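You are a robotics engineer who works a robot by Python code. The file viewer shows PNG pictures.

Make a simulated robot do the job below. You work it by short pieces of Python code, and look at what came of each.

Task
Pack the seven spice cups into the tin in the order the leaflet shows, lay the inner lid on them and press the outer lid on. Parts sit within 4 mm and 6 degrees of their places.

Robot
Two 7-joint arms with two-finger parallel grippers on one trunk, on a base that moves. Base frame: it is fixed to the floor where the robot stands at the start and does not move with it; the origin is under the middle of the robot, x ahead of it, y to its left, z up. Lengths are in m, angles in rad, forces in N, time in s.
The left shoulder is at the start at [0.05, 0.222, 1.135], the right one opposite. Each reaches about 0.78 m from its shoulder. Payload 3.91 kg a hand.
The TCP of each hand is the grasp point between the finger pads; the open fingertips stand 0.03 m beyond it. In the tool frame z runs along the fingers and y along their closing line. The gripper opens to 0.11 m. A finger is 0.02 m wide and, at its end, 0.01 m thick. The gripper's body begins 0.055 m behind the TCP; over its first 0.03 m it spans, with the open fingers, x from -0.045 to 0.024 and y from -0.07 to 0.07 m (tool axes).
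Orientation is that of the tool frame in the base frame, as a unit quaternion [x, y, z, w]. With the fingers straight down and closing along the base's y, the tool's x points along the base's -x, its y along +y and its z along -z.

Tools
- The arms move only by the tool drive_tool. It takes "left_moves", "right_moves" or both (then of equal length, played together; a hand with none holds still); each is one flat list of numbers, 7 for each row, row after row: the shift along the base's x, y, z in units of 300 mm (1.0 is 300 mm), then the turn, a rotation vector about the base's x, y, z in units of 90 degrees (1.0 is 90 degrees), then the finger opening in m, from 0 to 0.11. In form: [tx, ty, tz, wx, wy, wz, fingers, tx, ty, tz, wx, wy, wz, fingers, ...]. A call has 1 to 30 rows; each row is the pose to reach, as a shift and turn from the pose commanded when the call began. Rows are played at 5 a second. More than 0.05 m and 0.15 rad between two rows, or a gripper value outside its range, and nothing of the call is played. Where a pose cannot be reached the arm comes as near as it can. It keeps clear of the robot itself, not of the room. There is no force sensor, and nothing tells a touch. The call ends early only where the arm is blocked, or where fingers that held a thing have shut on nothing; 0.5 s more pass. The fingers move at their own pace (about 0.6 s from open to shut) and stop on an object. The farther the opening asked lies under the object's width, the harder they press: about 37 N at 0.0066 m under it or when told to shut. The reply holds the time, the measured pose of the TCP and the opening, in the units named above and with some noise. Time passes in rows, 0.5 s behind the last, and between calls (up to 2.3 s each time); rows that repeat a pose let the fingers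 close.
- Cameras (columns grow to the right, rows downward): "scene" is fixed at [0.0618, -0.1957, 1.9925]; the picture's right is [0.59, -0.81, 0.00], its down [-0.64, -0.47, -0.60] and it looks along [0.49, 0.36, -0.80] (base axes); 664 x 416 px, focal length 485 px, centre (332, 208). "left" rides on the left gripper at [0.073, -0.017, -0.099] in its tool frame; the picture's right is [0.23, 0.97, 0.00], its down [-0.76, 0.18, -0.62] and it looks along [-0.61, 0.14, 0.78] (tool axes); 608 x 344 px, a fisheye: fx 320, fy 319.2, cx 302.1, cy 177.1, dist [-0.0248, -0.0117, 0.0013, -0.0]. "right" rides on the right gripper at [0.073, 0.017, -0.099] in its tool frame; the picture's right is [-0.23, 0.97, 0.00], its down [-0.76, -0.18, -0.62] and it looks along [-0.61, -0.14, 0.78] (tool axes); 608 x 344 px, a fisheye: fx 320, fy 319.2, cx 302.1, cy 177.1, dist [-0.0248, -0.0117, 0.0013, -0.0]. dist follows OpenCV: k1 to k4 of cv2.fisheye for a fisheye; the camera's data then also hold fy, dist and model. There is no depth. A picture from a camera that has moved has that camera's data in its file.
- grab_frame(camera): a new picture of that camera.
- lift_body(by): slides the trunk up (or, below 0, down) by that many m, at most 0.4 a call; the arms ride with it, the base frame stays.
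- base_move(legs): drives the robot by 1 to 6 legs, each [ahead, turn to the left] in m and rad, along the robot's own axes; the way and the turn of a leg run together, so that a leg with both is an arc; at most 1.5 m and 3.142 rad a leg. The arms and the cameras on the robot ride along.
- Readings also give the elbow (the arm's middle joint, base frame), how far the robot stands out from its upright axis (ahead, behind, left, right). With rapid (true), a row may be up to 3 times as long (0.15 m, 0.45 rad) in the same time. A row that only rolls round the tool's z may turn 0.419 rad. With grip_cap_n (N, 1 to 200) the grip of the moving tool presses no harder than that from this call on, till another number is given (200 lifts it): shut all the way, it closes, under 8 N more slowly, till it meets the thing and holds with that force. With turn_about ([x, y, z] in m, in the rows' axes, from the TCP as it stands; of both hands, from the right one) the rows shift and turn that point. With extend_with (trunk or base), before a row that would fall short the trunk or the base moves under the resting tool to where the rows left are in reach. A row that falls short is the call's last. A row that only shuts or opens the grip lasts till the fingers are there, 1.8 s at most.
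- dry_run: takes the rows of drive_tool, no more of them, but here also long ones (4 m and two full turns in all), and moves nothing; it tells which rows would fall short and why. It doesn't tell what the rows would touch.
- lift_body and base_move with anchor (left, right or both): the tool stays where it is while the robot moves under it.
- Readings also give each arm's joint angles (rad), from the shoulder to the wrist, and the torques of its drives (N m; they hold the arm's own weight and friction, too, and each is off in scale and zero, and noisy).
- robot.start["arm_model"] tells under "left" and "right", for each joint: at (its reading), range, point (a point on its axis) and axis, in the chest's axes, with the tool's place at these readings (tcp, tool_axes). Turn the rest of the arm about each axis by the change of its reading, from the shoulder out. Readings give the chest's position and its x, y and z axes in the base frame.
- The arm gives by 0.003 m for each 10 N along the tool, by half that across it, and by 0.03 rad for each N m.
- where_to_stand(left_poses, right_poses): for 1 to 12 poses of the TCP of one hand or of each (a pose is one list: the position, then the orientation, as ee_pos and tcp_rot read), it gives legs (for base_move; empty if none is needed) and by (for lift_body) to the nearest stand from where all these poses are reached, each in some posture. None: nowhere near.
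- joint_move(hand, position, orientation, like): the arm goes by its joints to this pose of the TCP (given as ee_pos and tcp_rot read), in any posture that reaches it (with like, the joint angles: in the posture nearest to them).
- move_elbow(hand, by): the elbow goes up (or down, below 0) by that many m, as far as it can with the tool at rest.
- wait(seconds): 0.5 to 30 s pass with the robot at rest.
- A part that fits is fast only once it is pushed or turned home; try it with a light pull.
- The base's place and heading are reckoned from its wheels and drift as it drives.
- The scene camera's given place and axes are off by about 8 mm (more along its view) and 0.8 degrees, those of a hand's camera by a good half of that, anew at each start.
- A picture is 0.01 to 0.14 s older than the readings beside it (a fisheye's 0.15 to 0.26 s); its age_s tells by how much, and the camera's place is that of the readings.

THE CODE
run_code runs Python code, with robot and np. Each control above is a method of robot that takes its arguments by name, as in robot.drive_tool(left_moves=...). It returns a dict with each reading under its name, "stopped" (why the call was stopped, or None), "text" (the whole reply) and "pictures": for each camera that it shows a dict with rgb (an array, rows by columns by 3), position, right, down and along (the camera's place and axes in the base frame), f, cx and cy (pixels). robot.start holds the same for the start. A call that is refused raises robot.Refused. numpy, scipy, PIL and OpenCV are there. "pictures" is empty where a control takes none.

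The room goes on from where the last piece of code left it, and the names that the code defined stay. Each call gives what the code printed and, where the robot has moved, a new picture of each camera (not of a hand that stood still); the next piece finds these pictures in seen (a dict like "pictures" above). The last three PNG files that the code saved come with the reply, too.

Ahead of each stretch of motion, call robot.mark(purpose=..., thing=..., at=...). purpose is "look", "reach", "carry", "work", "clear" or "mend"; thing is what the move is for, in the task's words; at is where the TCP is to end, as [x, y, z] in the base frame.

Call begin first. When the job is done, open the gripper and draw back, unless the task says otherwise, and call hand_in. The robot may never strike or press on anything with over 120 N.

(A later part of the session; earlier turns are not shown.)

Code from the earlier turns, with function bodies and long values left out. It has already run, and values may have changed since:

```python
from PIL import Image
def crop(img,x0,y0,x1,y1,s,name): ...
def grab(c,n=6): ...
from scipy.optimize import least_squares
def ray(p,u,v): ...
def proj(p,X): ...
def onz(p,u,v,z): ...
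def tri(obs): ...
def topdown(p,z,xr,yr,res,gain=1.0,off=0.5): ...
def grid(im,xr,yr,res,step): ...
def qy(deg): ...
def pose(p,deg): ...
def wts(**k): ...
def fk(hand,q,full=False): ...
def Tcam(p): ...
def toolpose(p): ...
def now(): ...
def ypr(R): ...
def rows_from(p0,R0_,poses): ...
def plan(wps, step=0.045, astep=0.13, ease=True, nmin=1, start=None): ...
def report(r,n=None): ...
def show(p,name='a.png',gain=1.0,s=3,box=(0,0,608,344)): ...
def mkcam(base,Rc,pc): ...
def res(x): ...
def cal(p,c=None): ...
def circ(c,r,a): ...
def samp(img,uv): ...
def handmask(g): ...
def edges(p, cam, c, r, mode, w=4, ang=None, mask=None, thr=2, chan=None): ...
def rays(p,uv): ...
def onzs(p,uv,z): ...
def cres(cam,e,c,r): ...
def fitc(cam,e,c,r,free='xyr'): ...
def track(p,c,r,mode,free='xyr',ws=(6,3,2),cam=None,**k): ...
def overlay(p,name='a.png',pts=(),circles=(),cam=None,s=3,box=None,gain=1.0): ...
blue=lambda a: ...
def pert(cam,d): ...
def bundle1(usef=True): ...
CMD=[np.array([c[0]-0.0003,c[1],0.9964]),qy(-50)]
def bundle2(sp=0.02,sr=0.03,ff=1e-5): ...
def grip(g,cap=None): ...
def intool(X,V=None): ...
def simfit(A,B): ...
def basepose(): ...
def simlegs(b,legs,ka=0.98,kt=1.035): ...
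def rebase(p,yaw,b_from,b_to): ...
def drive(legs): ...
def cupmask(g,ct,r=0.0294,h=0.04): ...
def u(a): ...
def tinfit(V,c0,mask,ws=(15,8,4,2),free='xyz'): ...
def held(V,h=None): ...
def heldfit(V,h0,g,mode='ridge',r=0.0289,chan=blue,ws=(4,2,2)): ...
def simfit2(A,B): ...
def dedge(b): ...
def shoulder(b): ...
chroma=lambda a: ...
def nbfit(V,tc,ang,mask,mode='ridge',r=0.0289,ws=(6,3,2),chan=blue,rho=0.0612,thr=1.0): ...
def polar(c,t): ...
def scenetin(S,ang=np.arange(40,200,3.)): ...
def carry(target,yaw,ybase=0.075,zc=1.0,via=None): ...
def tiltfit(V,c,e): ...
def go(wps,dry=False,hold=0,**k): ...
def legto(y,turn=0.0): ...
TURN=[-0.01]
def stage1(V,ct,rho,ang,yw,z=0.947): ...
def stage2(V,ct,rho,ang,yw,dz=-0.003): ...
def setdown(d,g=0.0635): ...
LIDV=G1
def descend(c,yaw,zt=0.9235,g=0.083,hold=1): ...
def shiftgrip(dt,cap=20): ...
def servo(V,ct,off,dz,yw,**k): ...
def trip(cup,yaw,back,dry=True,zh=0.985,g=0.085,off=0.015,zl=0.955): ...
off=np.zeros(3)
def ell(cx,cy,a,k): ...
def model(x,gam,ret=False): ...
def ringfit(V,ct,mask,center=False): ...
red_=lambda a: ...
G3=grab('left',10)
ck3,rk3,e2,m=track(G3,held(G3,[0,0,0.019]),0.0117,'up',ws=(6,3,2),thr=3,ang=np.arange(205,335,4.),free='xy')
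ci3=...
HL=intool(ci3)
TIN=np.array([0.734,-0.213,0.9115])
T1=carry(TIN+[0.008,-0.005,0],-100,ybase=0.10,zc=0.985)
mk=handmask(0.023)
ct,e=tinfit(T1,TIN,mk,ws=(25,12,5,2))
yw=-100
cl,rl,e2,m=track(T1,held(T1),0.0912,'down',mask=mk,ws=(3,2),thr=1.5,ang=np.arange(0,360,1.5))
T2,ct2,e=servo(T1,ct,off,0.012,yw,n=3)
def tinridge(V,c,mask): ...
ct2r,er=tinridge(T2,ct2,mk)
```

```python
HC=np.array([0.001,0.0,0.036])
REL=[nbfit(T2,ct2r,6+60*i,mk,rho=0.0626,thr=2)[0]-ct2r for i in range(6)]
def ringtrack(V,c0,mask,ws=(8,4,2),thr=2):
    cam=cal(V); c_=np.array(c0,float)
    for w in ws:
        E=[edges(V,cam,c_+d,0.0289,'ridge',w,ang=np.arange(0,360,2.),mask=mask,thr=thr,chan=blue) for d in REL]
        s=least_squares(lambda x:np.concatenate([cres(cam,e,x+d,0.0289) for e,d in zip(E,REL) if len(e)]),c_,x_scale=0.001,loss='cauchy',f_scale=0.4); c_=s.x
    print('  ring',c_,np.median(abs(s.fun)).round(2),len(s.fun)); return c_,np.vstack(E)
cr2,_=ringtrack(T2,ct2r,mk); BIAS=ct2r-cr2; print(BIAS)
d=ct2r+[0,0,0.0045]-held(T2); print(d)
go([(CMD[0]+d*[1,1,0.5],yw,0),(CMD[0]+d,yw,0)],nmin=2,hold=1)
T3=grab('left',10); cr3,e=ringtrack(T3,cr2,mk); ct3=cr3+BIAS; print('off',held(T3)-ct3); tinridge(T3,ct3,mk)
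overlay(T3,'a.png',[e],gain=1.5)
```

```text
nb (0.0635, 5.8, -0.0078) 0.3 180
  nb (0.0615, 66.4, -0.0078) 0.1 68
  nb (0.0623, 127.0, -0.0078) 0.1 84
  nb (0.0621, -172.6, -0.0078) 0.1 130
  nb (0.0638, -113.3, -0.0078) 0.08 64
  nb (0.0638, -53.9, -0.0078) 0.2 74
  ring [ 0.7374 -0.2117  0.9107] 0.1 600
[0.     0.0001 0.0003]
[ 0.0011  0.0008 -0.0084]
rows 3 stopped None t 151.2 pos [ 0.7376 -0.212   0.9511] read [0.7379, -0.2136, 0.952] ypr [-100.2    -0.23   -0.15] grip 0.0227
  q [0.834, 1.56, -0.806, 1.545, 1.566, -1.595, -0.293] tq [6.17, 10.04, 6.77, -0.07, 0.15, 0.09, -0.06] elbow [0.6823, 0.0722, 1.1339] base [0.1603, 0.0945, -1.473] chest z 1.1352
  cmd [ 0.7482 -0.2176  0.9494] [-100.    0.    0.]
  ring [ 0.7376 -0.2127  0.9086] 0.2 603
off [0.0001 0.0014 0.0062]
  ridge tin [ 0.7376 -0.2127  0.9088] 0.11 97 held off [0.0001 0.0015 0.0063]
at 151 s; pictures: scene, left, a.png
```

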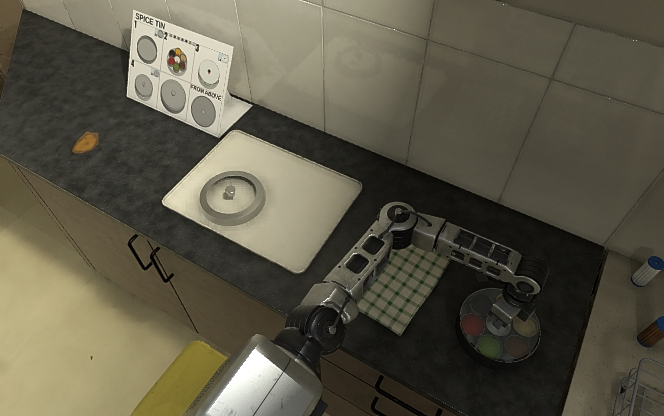

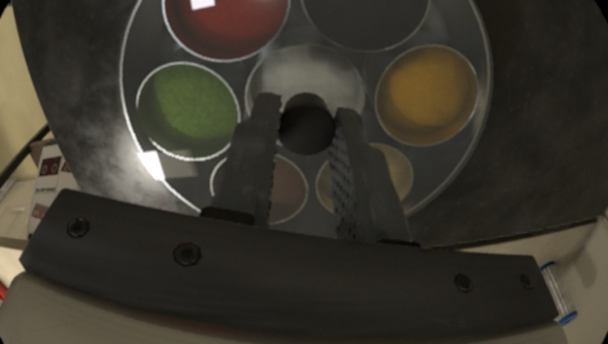

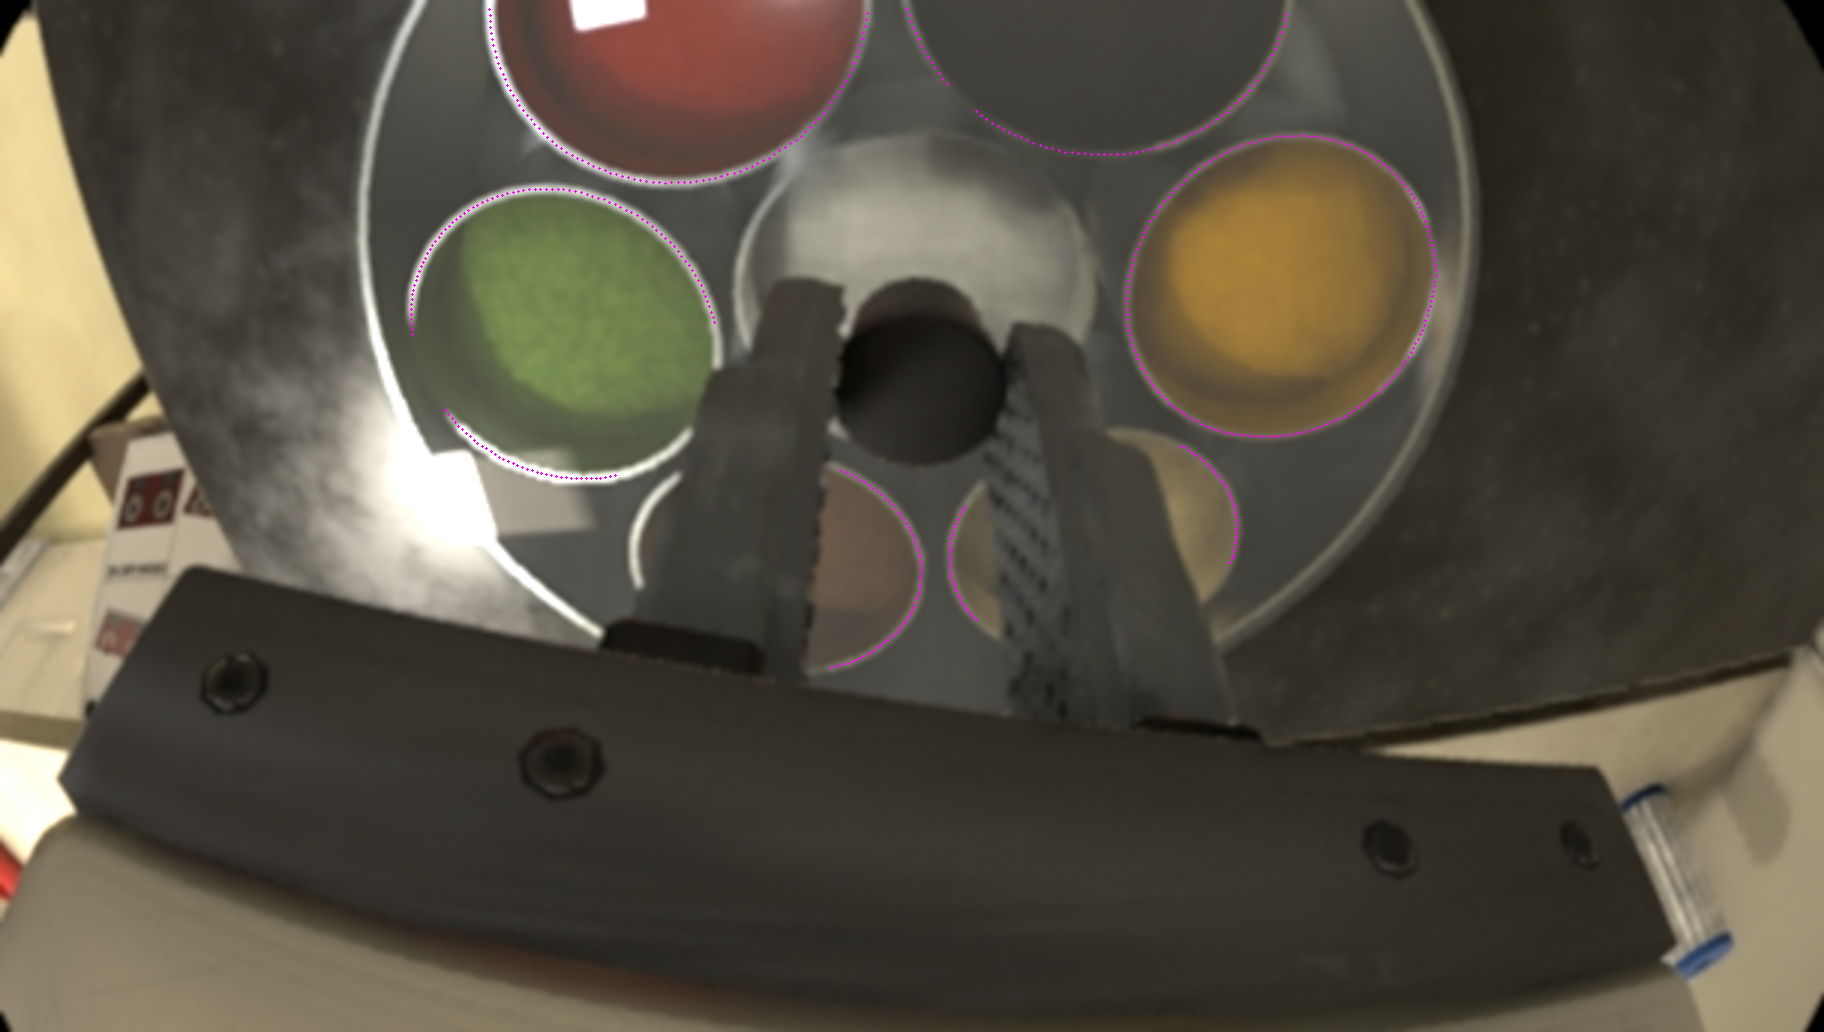

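```python
go([(CMD[0]+[0,-0.001,-0.0025],yw,0)],nmin=1,hold=1)
T4=grab('left',10); cr4,e=ringtrack(T4,cr3,mk); ct4=cr4+BIAS; print('off',held(T4)-ct4)
overlay(T4,'a.png',gain=1.5)
```

```text
rows 2 stopped None t 151.7 pos [ 0.738  -0.2144  0.9478] read [0.7376, -0.2145, 0.9486] ypr [-100.31   -0.09   -0.1 ] grip 0.0227
  q [0.833, 1.552, -0.808, 1.538, 1.56, -1.59, -0.295] tq [6.99, 9.17, 7.36, -0.56, -0.02, -0.12, 0.05] elbow [0.6836, 0.0721, 1.1335] base [0.1603, 0.0945, -1.473] chest z 1.1352
  cmd [ 0.7482 -0.2186  0.9469] [-100.    0.    0.]
  ring [ 0.7375 -0.214   0.9088] 0.2 592
off [0.0006 0.0004 0.0027]
at 152 s; pictures: scene, left, a.png
```

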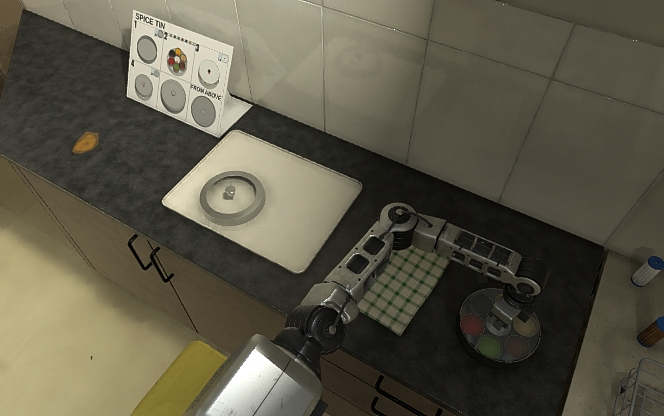

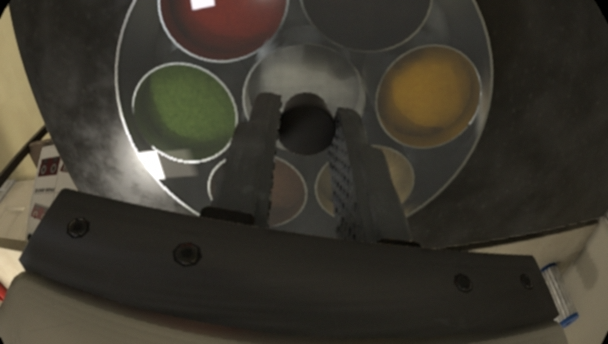

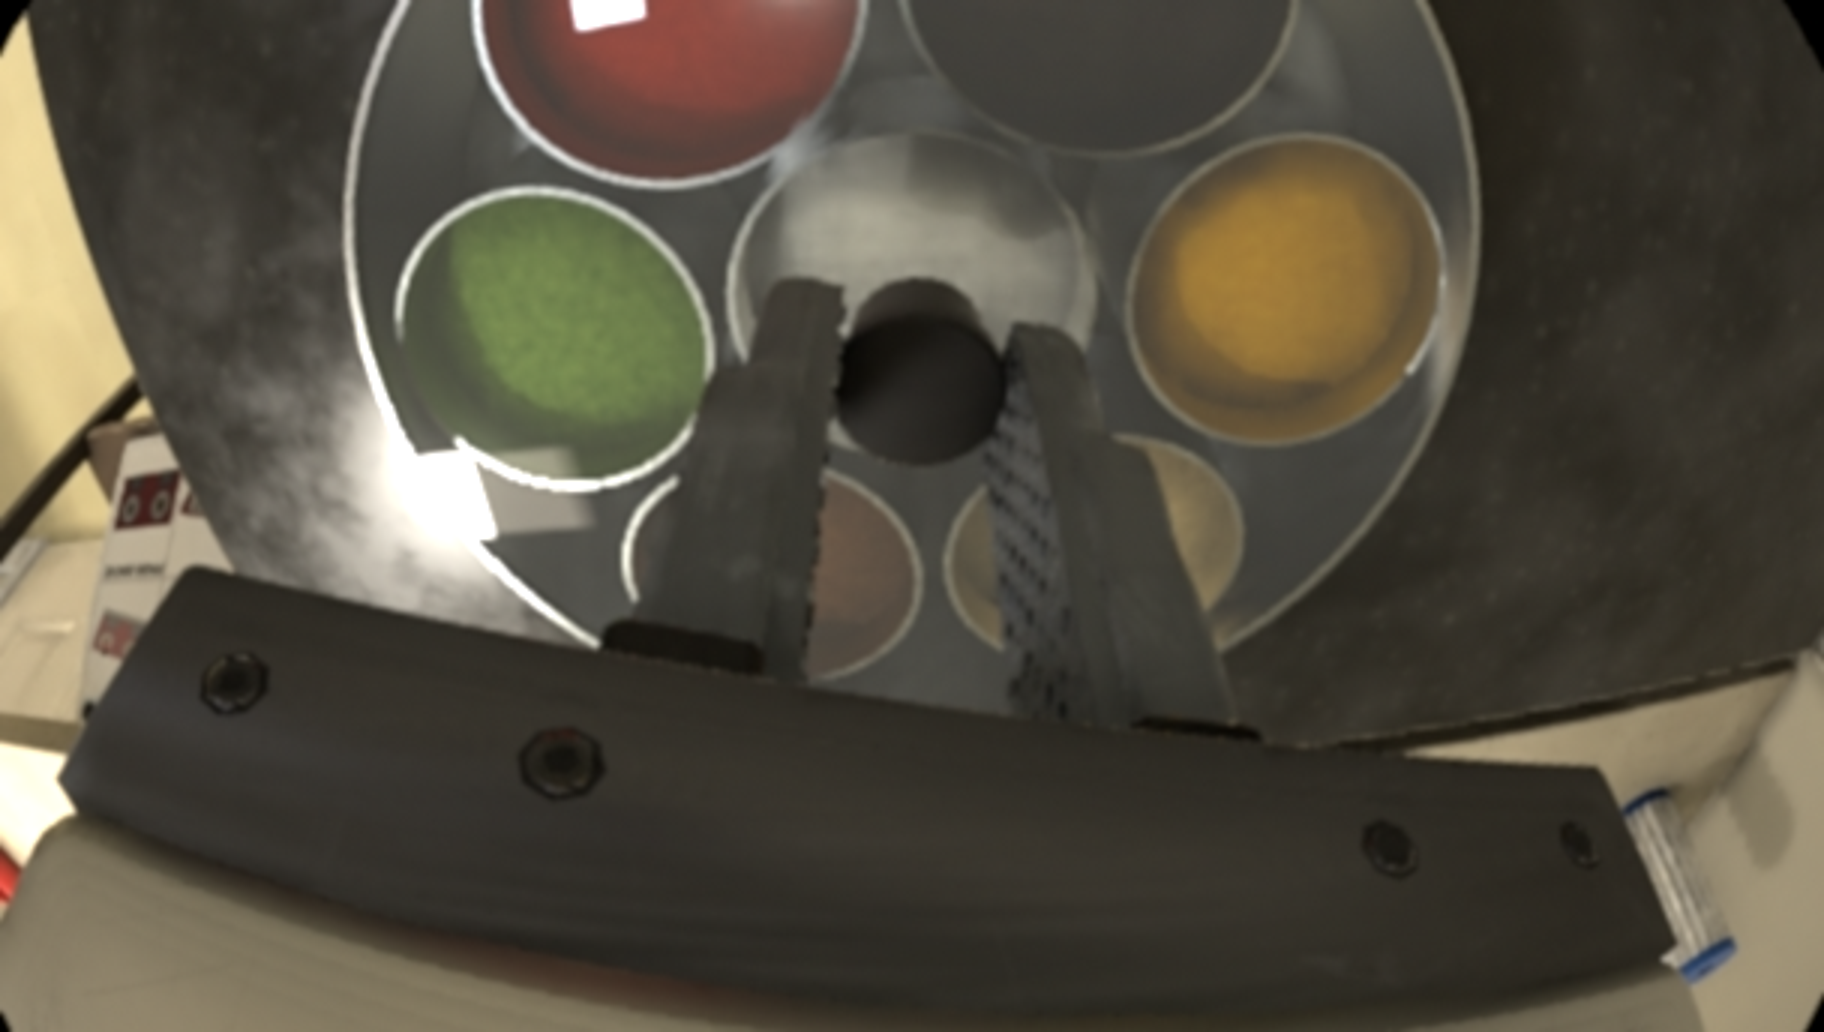

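```python
go([(CMD[0]+[-0.0005,-0.0003,-0.002],yw,0),(CMD[0]+[-0.0005,-0.0003,-0.0085],yw,0)],nmin=4,hold=1)
T5=grab('left',10); cr5,e=ringtrack(T5,cr4,mk); ct5=cr5+BIAS; print('off',held(T5)-ct5)
overlay(T5,'a.png',gain=1.5,circles=[(held(T5),0.0915)])
```

```text
rows 5 stopped None t 152.8 pos [ 0.7381 -0.2144  0.942 ] read [0.7383, -0.2147, 0.9411] ypr [-100.28   -0.26    0.  ] grip 0.0227
  q [0.819, 1.552, -0.819, 1.536, 1.56, -1.566, -0.295] tq [6.1, 9.38, 6.82, -0.21, -0.02, 0.06, 0.0] elbow [0.6836, 0.0721, 1.1335] base [0.1603, 0.0945, -1.473] chest z 1.1353
  cmd [ 0.7477 -0.2189  0.9384] [-100.    0.    0.]
  ring [ 0.7378 -0.213   0.9116] 0.19 575
off [ 0.0004 -0.0007 -0.0059]
at 153 s; pictures: scene, left, a.png
```

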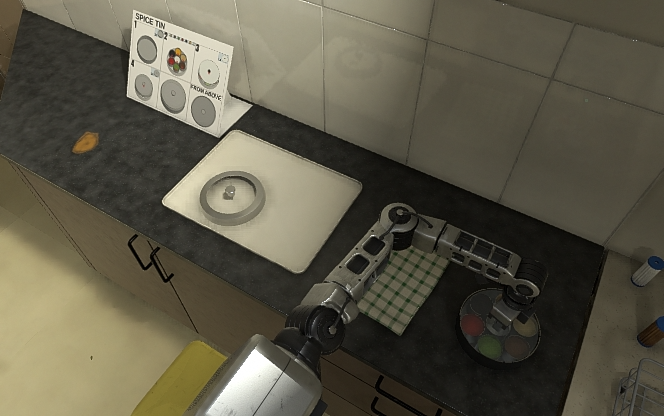

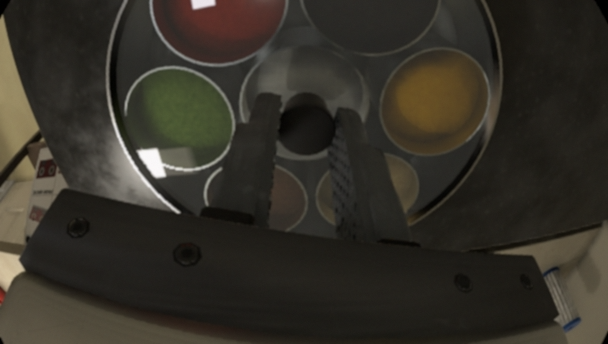

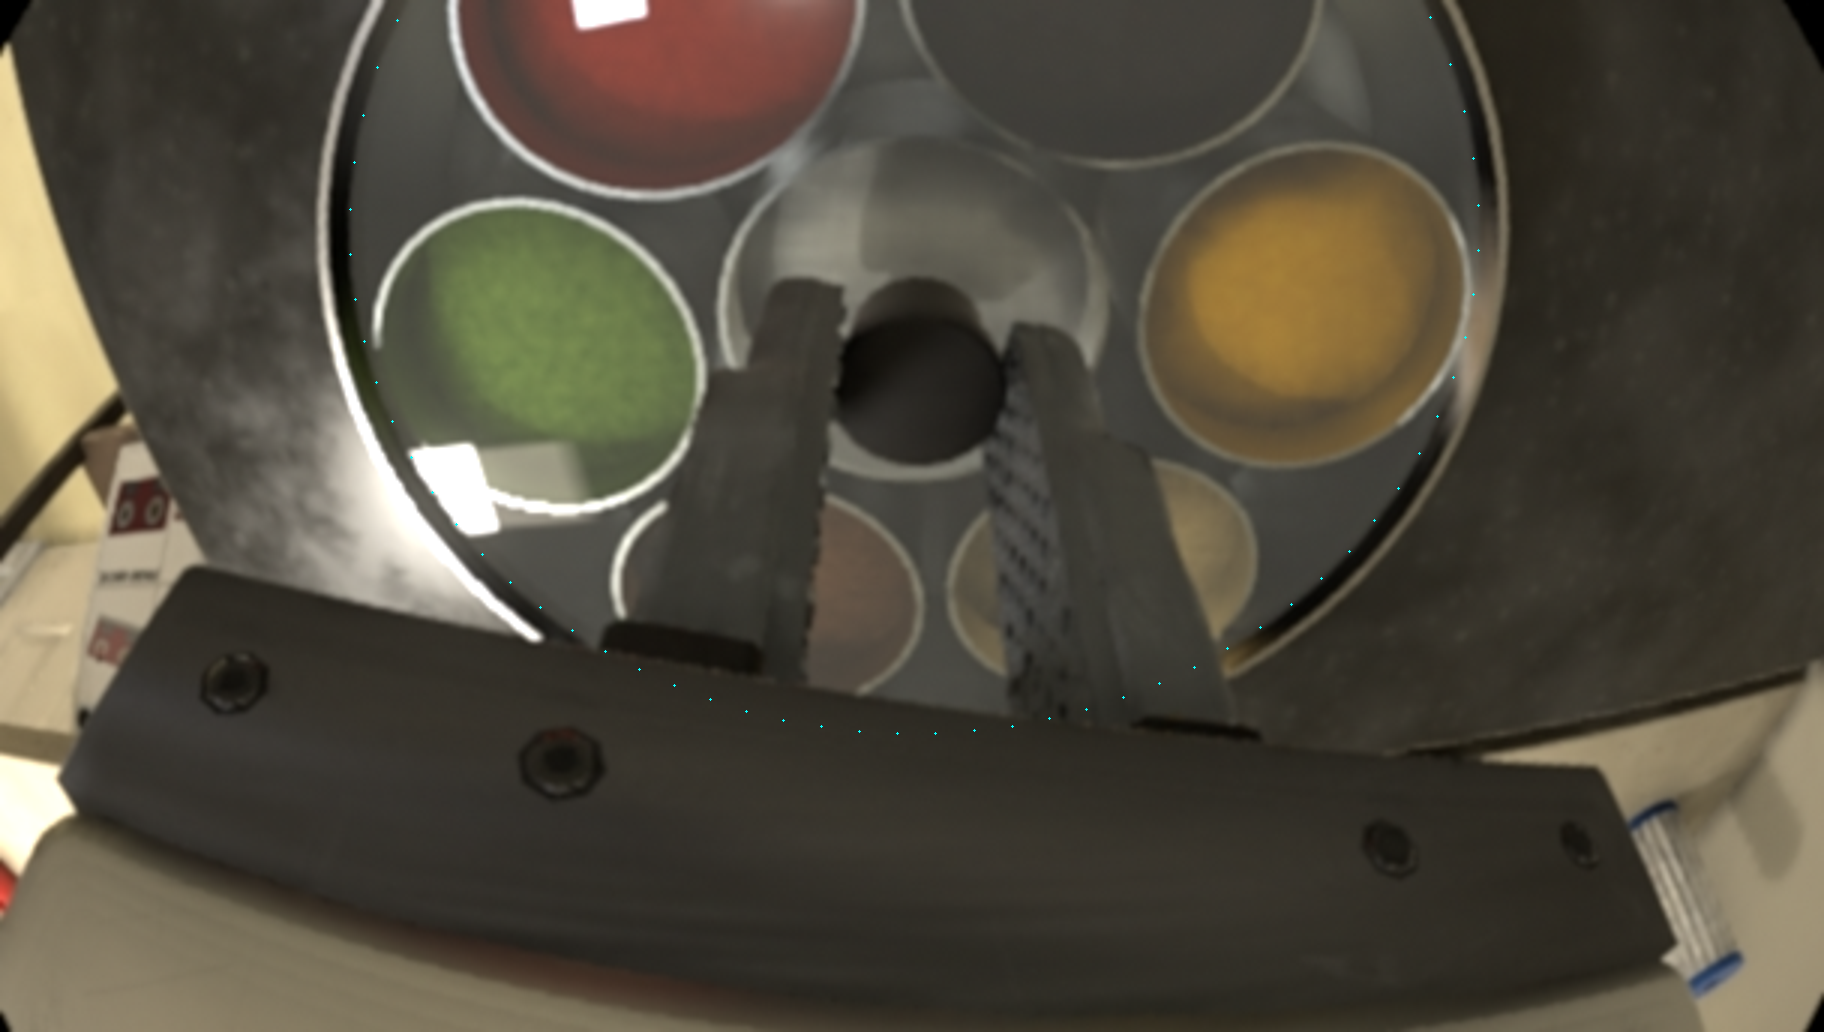

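```python
robot.mark(purpose='clear',thing='inner lid',at=[0.738,-0.214,0.985])
grip(0.05)
T6=grab('left',10); overlay(T6,'b.png',gain=1.5,s=2); cr6,e=ringtrack(T6,cr5,handmask(0.05))
cl,rl,e2,m=track(T6,cr6+[0,0,-0.006],0.0918,'down',mask=handmask(0.05),ws=(3,2),thr=1.5,ang=np.arange(0,360,1.5),free='xyz'); print('inner lid rel',cl-cr6-BIAS,m,len(e2))
cam=cal(LIDV); mL=handmask(0.0845)
bot=np.array([(200,100),(270,66),(350,56),(430,77),(510,130),(580,200),(645,330),(658,420)])/3
c1,r1,f=fitc(cam,bot,[0.64,0.59,0.863],0.096); print('bottom',c1,r1,f)
c1,r1,e1,m=track(LIDV,c1,r1,'down',ws=(3,2),ang=np.arange(-20,125,2.),mask=mL,thr=1.5); print(c1,r1,m,len(e1))
wi=np.array([(150,240),(200,195),(280,181),(380,212),(460,280),(120,340),(135,450),(200,550)])/3
c3,r3,f=fitc(cam,wi,[c1[0],c1[1],0.895],0.07,'zr'); c3,r3,e3,m=track(LIDV,c3,r3,'abs',ws=(3,2),ang=np.arange(20,230,2.),mask=mL,free='zr'); print('window',c3,r3,m)
sh=np.array([(135,165),(200,115),(280,102),(380,130),(470,195),(540,268),(618,470),(600,560)])/3
c2,r2,f=fitc(cam,sh,[c1[0],c1[1],0.885],r1,'zr'); print('shoulder',c2,r2,f)
kn=np.array([(226,455),(250,433),(288,452),(313,492),(290,526),(245,505)])/3
c4,r4,f=fitc(cam,kn,[c1[0],c1[1],0.92],0.014,'zr'); print('knob top',c4,r4,f)
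kb=np.array([(275,412),(297,402),(322,418),(333,445)])/3
c5,r5,f=fitc(cam,kb,[c1[0],c1[1],0.9],0.012,'zr'); print('knob base',c5,r5,f)
overlay(LIDV,'a.png',[e1,e3],circles=[(c1,r1),(c2,r2),(c3,r3)],box=(10,0,240,220),s=6)
```

```text
rows 1 stopped None t 153.4 pos [ 0.7381 -0.2144  0.942 ] read [0.7383, -0.2146, 0.941] ypr [-100.28   -0.26    0.  ] grip 0.05
  q [0.819, 1.552, -0.819, 1.536, 1.56, -1.566, -0.295] tq [6.37, 9.42, 6.89, -0.37, 0.05, -0.02, -0.02] elbow [0.6836, 0.0721, 1.1335] base [0.1602, 0.0945, -1.473] chest z 1.1352
  ring [ 0.7378 -0.213   0.9119] 0.2 510
inner lid rel [ 0.0005 -0.0009 -0.0061] 0.20728712976268926 77
bottom [0.641  0.5817 0.863 ] 0.09883666049208842 [ 0.022  -0.2427  0.8926  0.7161 -0.6608 -0.0077 -0.048   0.0627]
[0.6419 0.5812 0.863 ] 0.09900391048606418 0.11380732541093957 41
window [0.6419 0.5812 0.8884] 0.07340104985039764 0.2051737276895657
shoulder [0.6419 0.5812 0.8892] 0.09344156559364783 [-0.0843  1.5808  1.5551  0.3562 -1.4068 -0.4276  0.0666 -1.5982]
knob top [    0.6419     0.5812 -2674.0581] 3141.1052183791126 [11.0829  0.2317 -4.4101 -0.2307 13.3574 18.2516]
knob base [0.6419 0.5812 0.8906] 0.011470469070917052 [-0.0116  0.6414 -0.0628 -1.1998]
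at 153 s; pictures: scene, left, b.png, a.png
```

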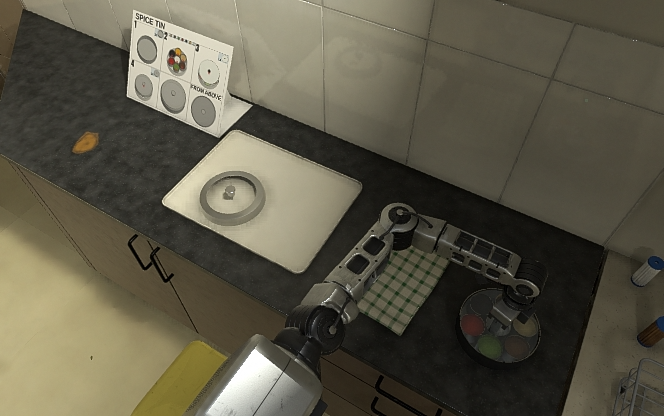

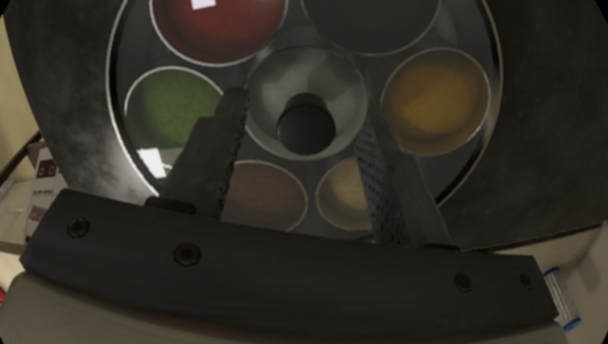

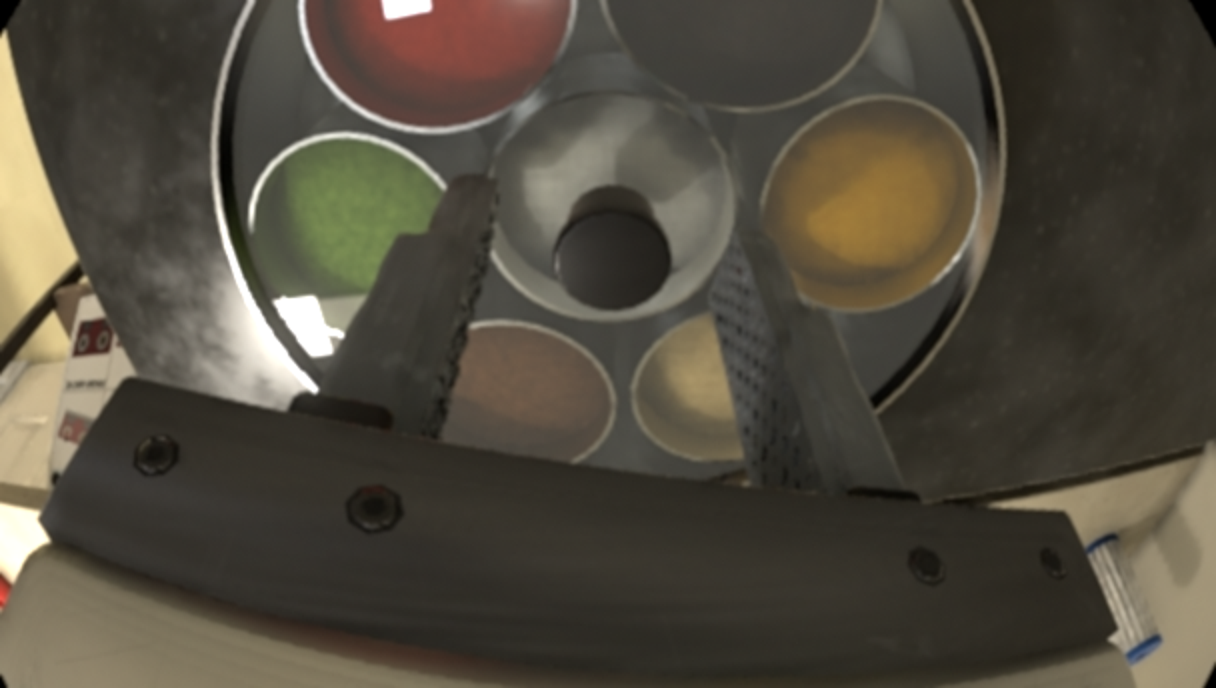

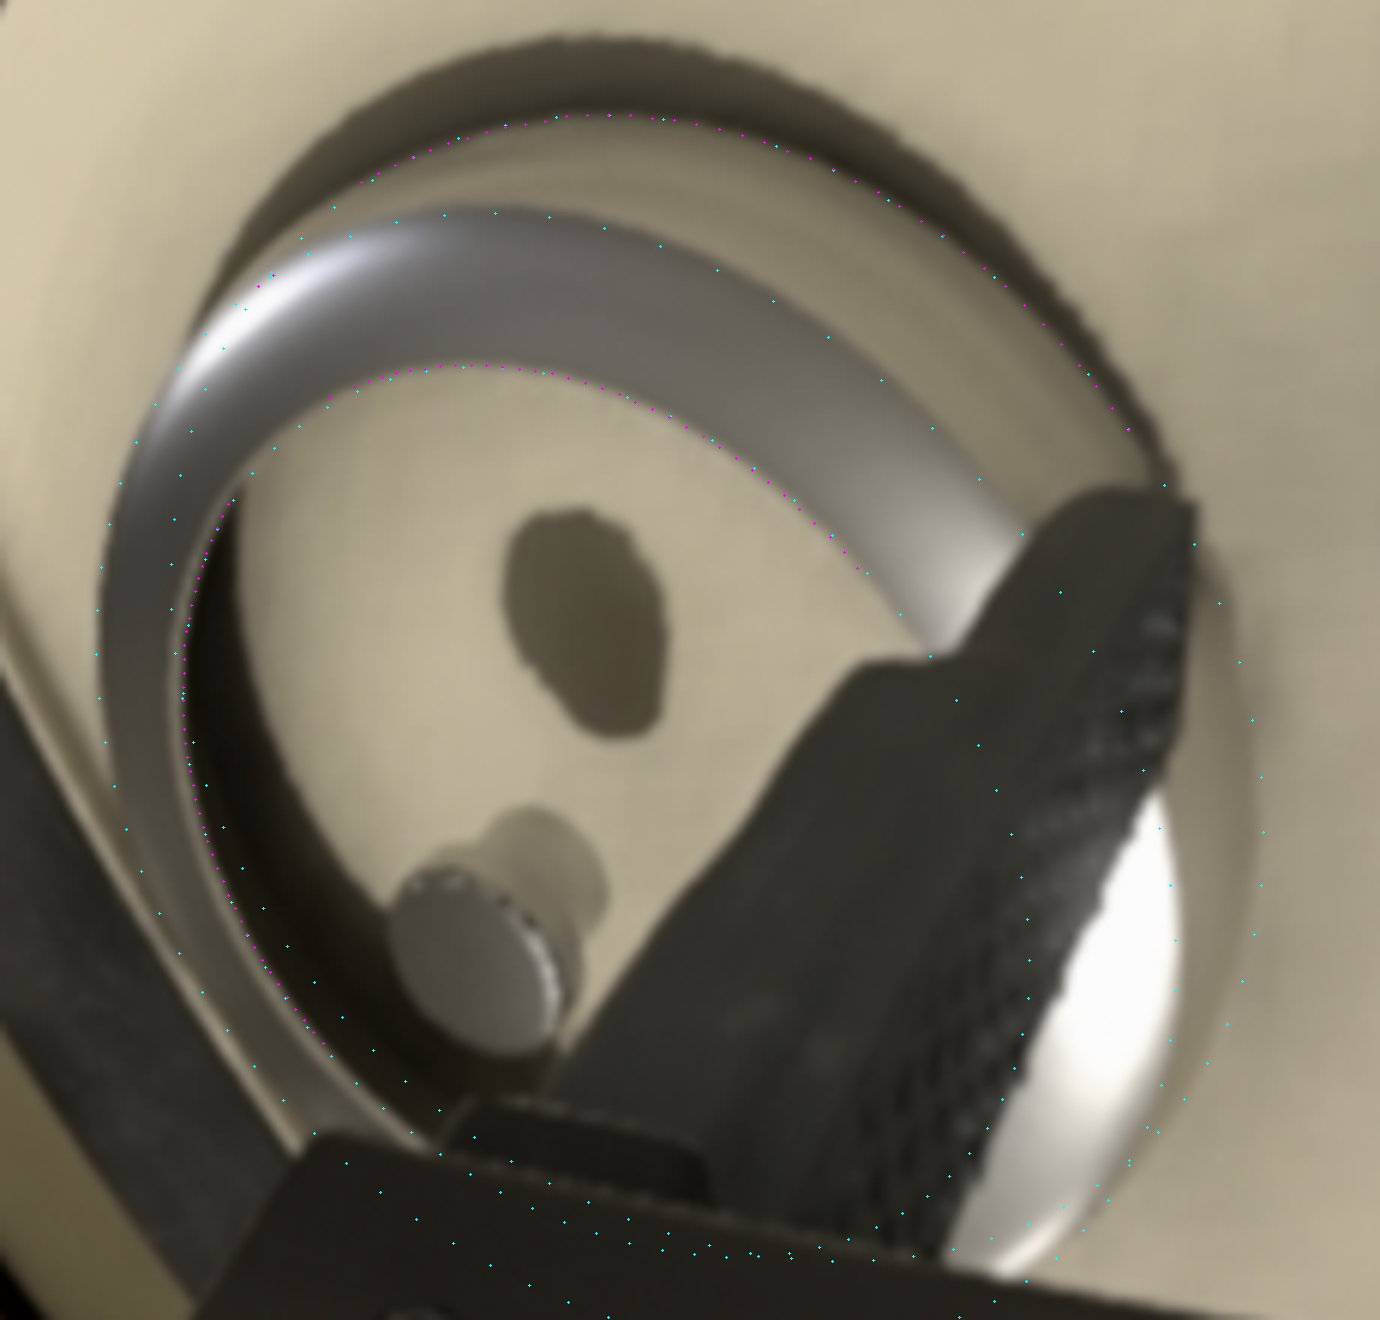

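```python
S=grab('scene',10); Image.fromarray(np.clip(S['rgb'],0,255).astype(np.uint8)).resize((1328,832),Image.BICUBIC).save('s.png')
OL=np.array([0.643,0.59,0.905])
for b in (0.6,0.64,0.68,0.72): trip(OL,-100,b,dry=True,zh=1.0,g=0.06,off=0.015,zl=0.975)
V=grab('left',6); overlay(V,'a.png',s=2)
```

```text
0.6: 13 every row is in reach
0.64: 11 every row is in reach
0.68: 10 every row is in reach
0.72: 9 every row is in reach
at 153 s; pictures: scene, s.png, a.png
```

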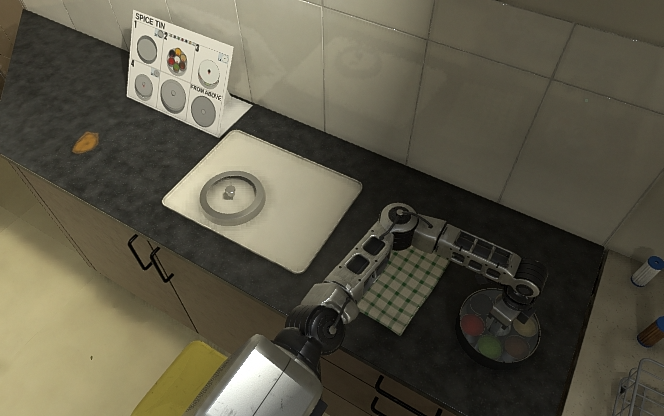

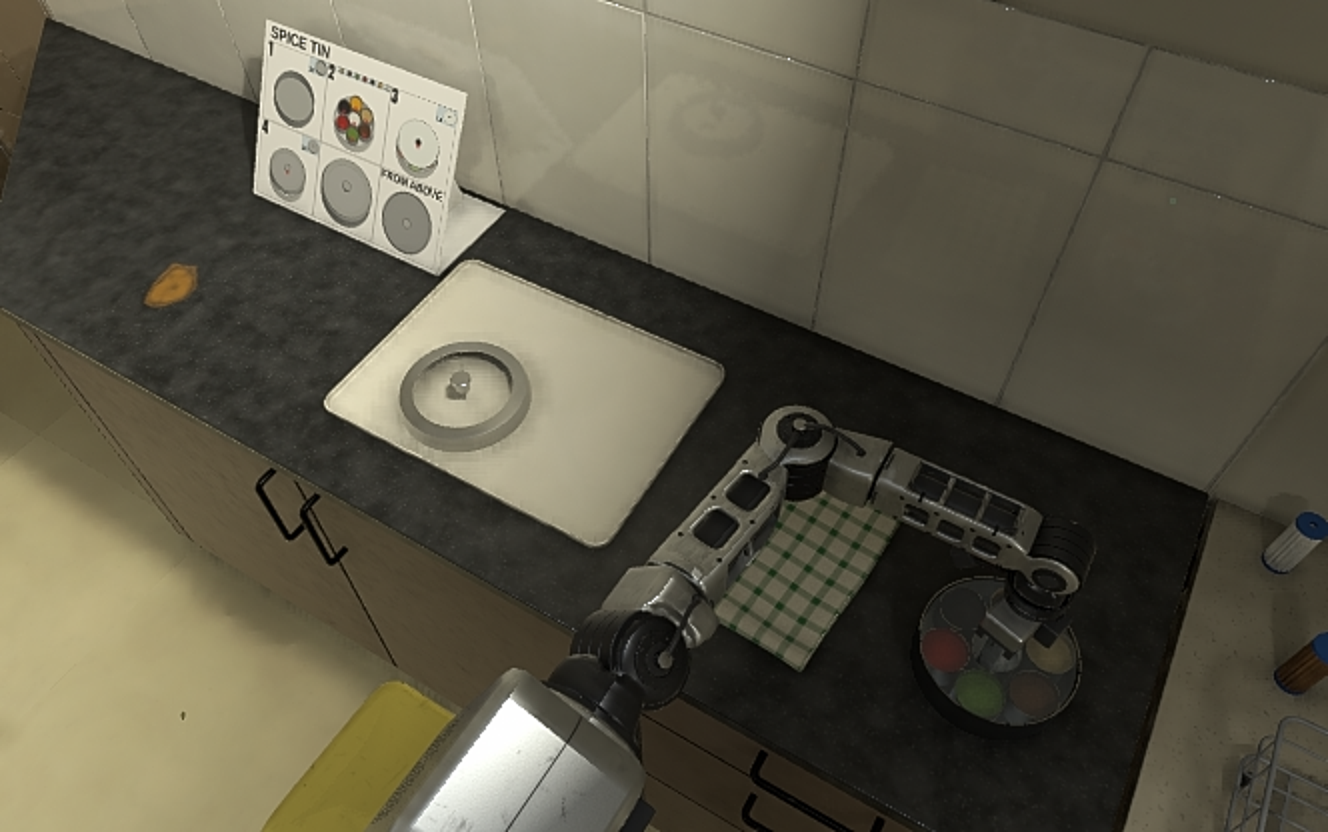

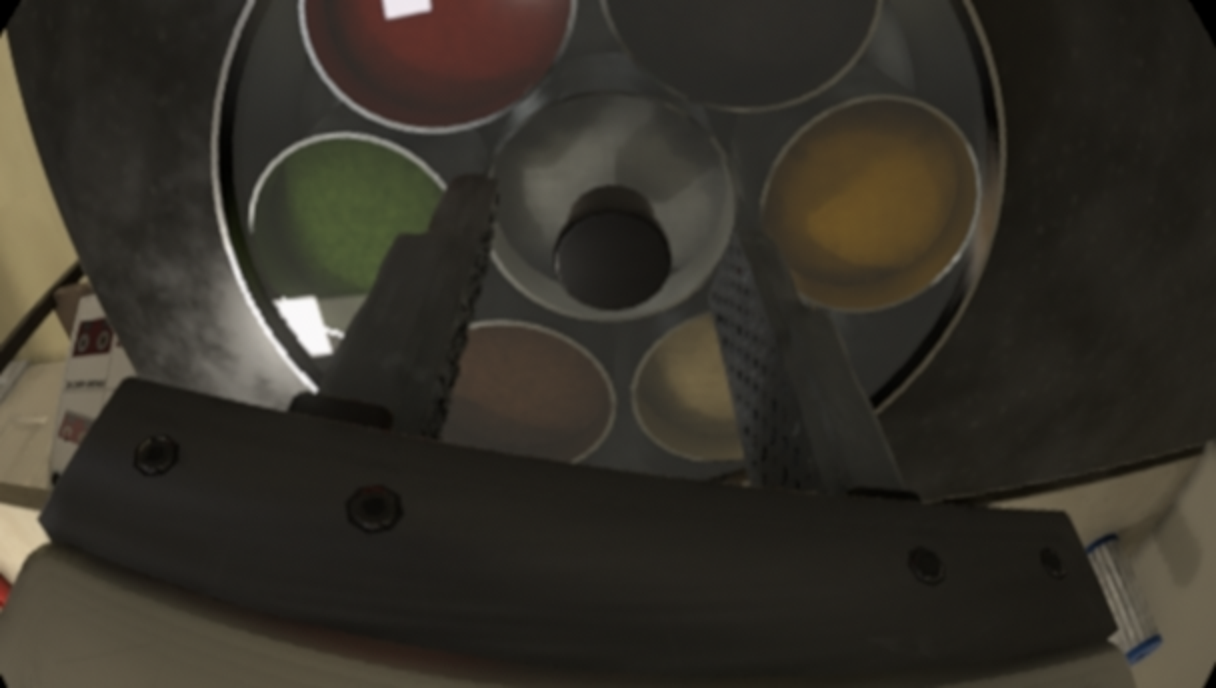

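```python
robot.mark(purpose='reach',thing='outer lid',at=[0.643,0.59,0.925])
trip(OL,-100,0.68,dry=False,zh=0.995,g=0.06,off=0.015,zl=0.975)
VO0=grab('left',10); overlay(VO0,'a.png',s=2,circles=[([0.643,0.59,0.863],0.097),([0.643,0.59,0.89],0.073)])
```

```text
rows 7 stopped None t 155.5 pos [ 0.703  -0.0689  0.9979] read [0.7022, -0.0695, 0.9986] ypr [-100.22   -0.2    -0.1 ] grip 0.0607
  q [0.96, 2.161, -1.079, 2.012, 1.855, -1.401, -0.365] tq [0.31, 7.18, 6.22, -2.04, -0.01, -0.03, -0.03] elbow [0.634, 0.2083, 1.2276] base [0.1602, 0.0945, -1.473] chest z 1.1354
  cmd [ 0.712 -0.072  0.995] [-100.    0.    0.]
rows None stopped None t 159.3 pos [0.6367 0.6023 0.9975] read [0.6364, 0.6025, 0.9976] ypr [-100.17   -0.12   -0.1 ] grip 0.0607
  q [0.96, 2.161, -1.079, 2.011, 1.855, -1.401, -0.365] tq [0.41, 6.8, 6.44, -2.19, 0.05, -0.13, 0.02] elbow [0.5603, 0.8823, 1.2303] base [0.0944, 0.7603, -1.47] chest z 1.1365
  cmd [0.6457 0.5993 0.995 ] [-99.94   0.     0.  ] out [0.433, 0.293, 0.584, 0.437]
at 159 s; pictures: scene, right, left, a.png
```

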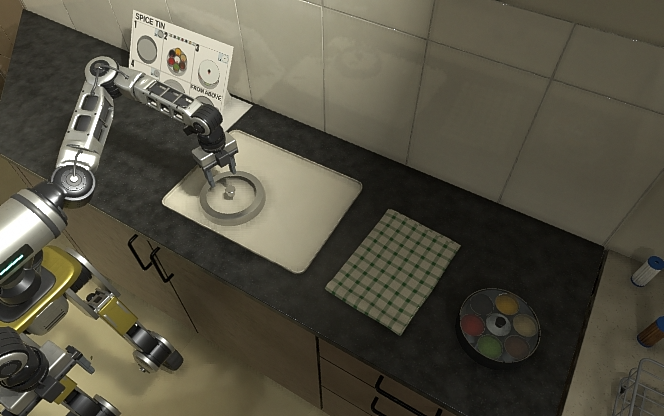

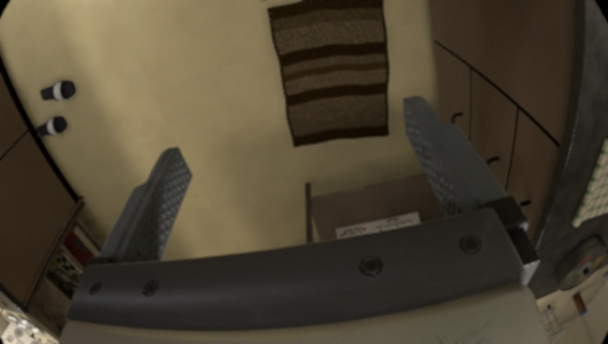

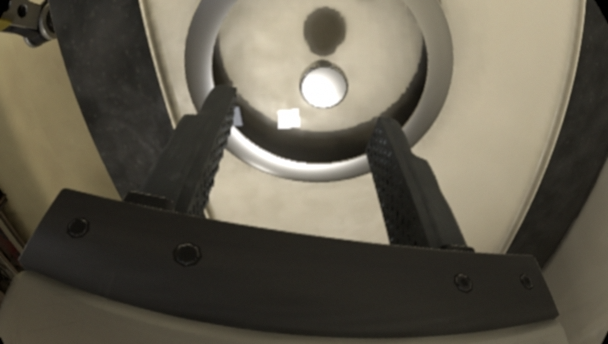

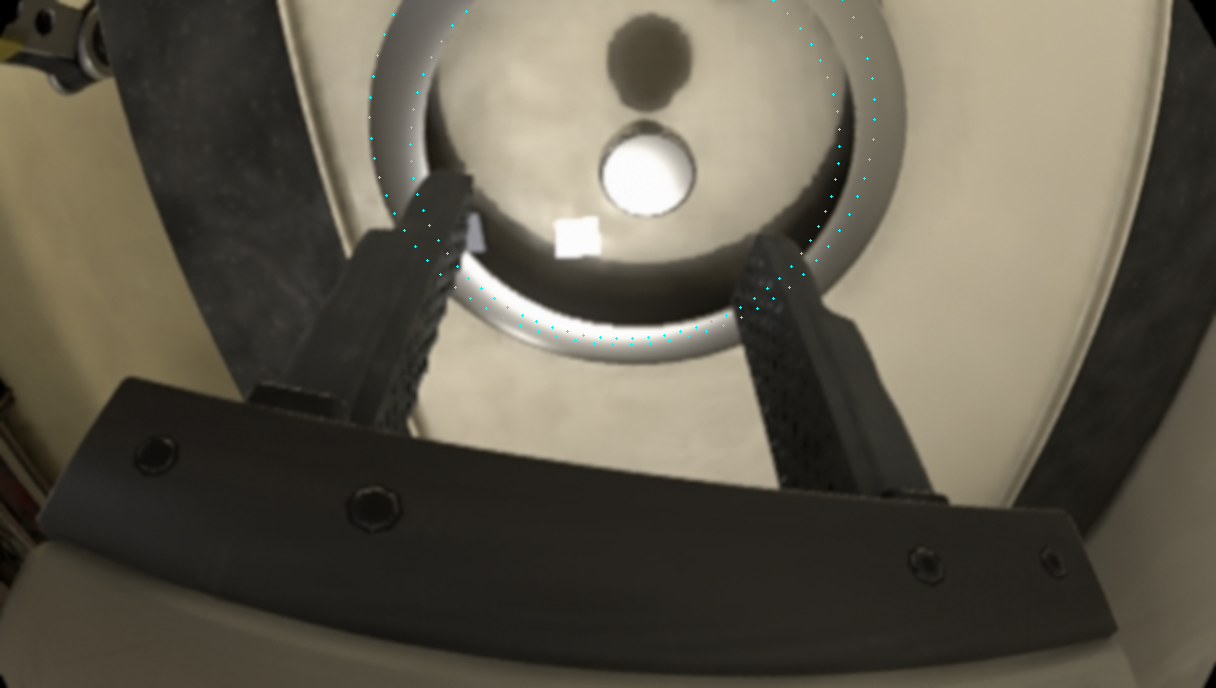

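```python
VO0=grab('left',16)
m=handmask(0.06)
cw,rw,ew,md=track(VO0,[0.649,0.592,0.891],0.072,'up',free='xyr',ws=(10,5,2),mask=m,ang=np.r_[np.arange(180,360,1.5)]); print('window',cw,rw,md,len(ew))
overlay(VO0,'a.png',s=4,box=(170,0,470,200),pts=[ew],circles=[(cw,rw)])
overlay(VO0,'b.png',s=10,box=(280,0,370,120))
S=grab('scene',16); Image.fromarray(np.clip(S['rgb'],0,255).astype(np.uint8)).crop((190,160,275,235)).resize((1020,900),Image.BICUBIC).save('s.png')
```

```text
window [0.6477 0.5956 0.891 ] 0.07206008011062537 0.09912012495626643 73
at 159 s; pictures: a.png, b.png, s.png
```

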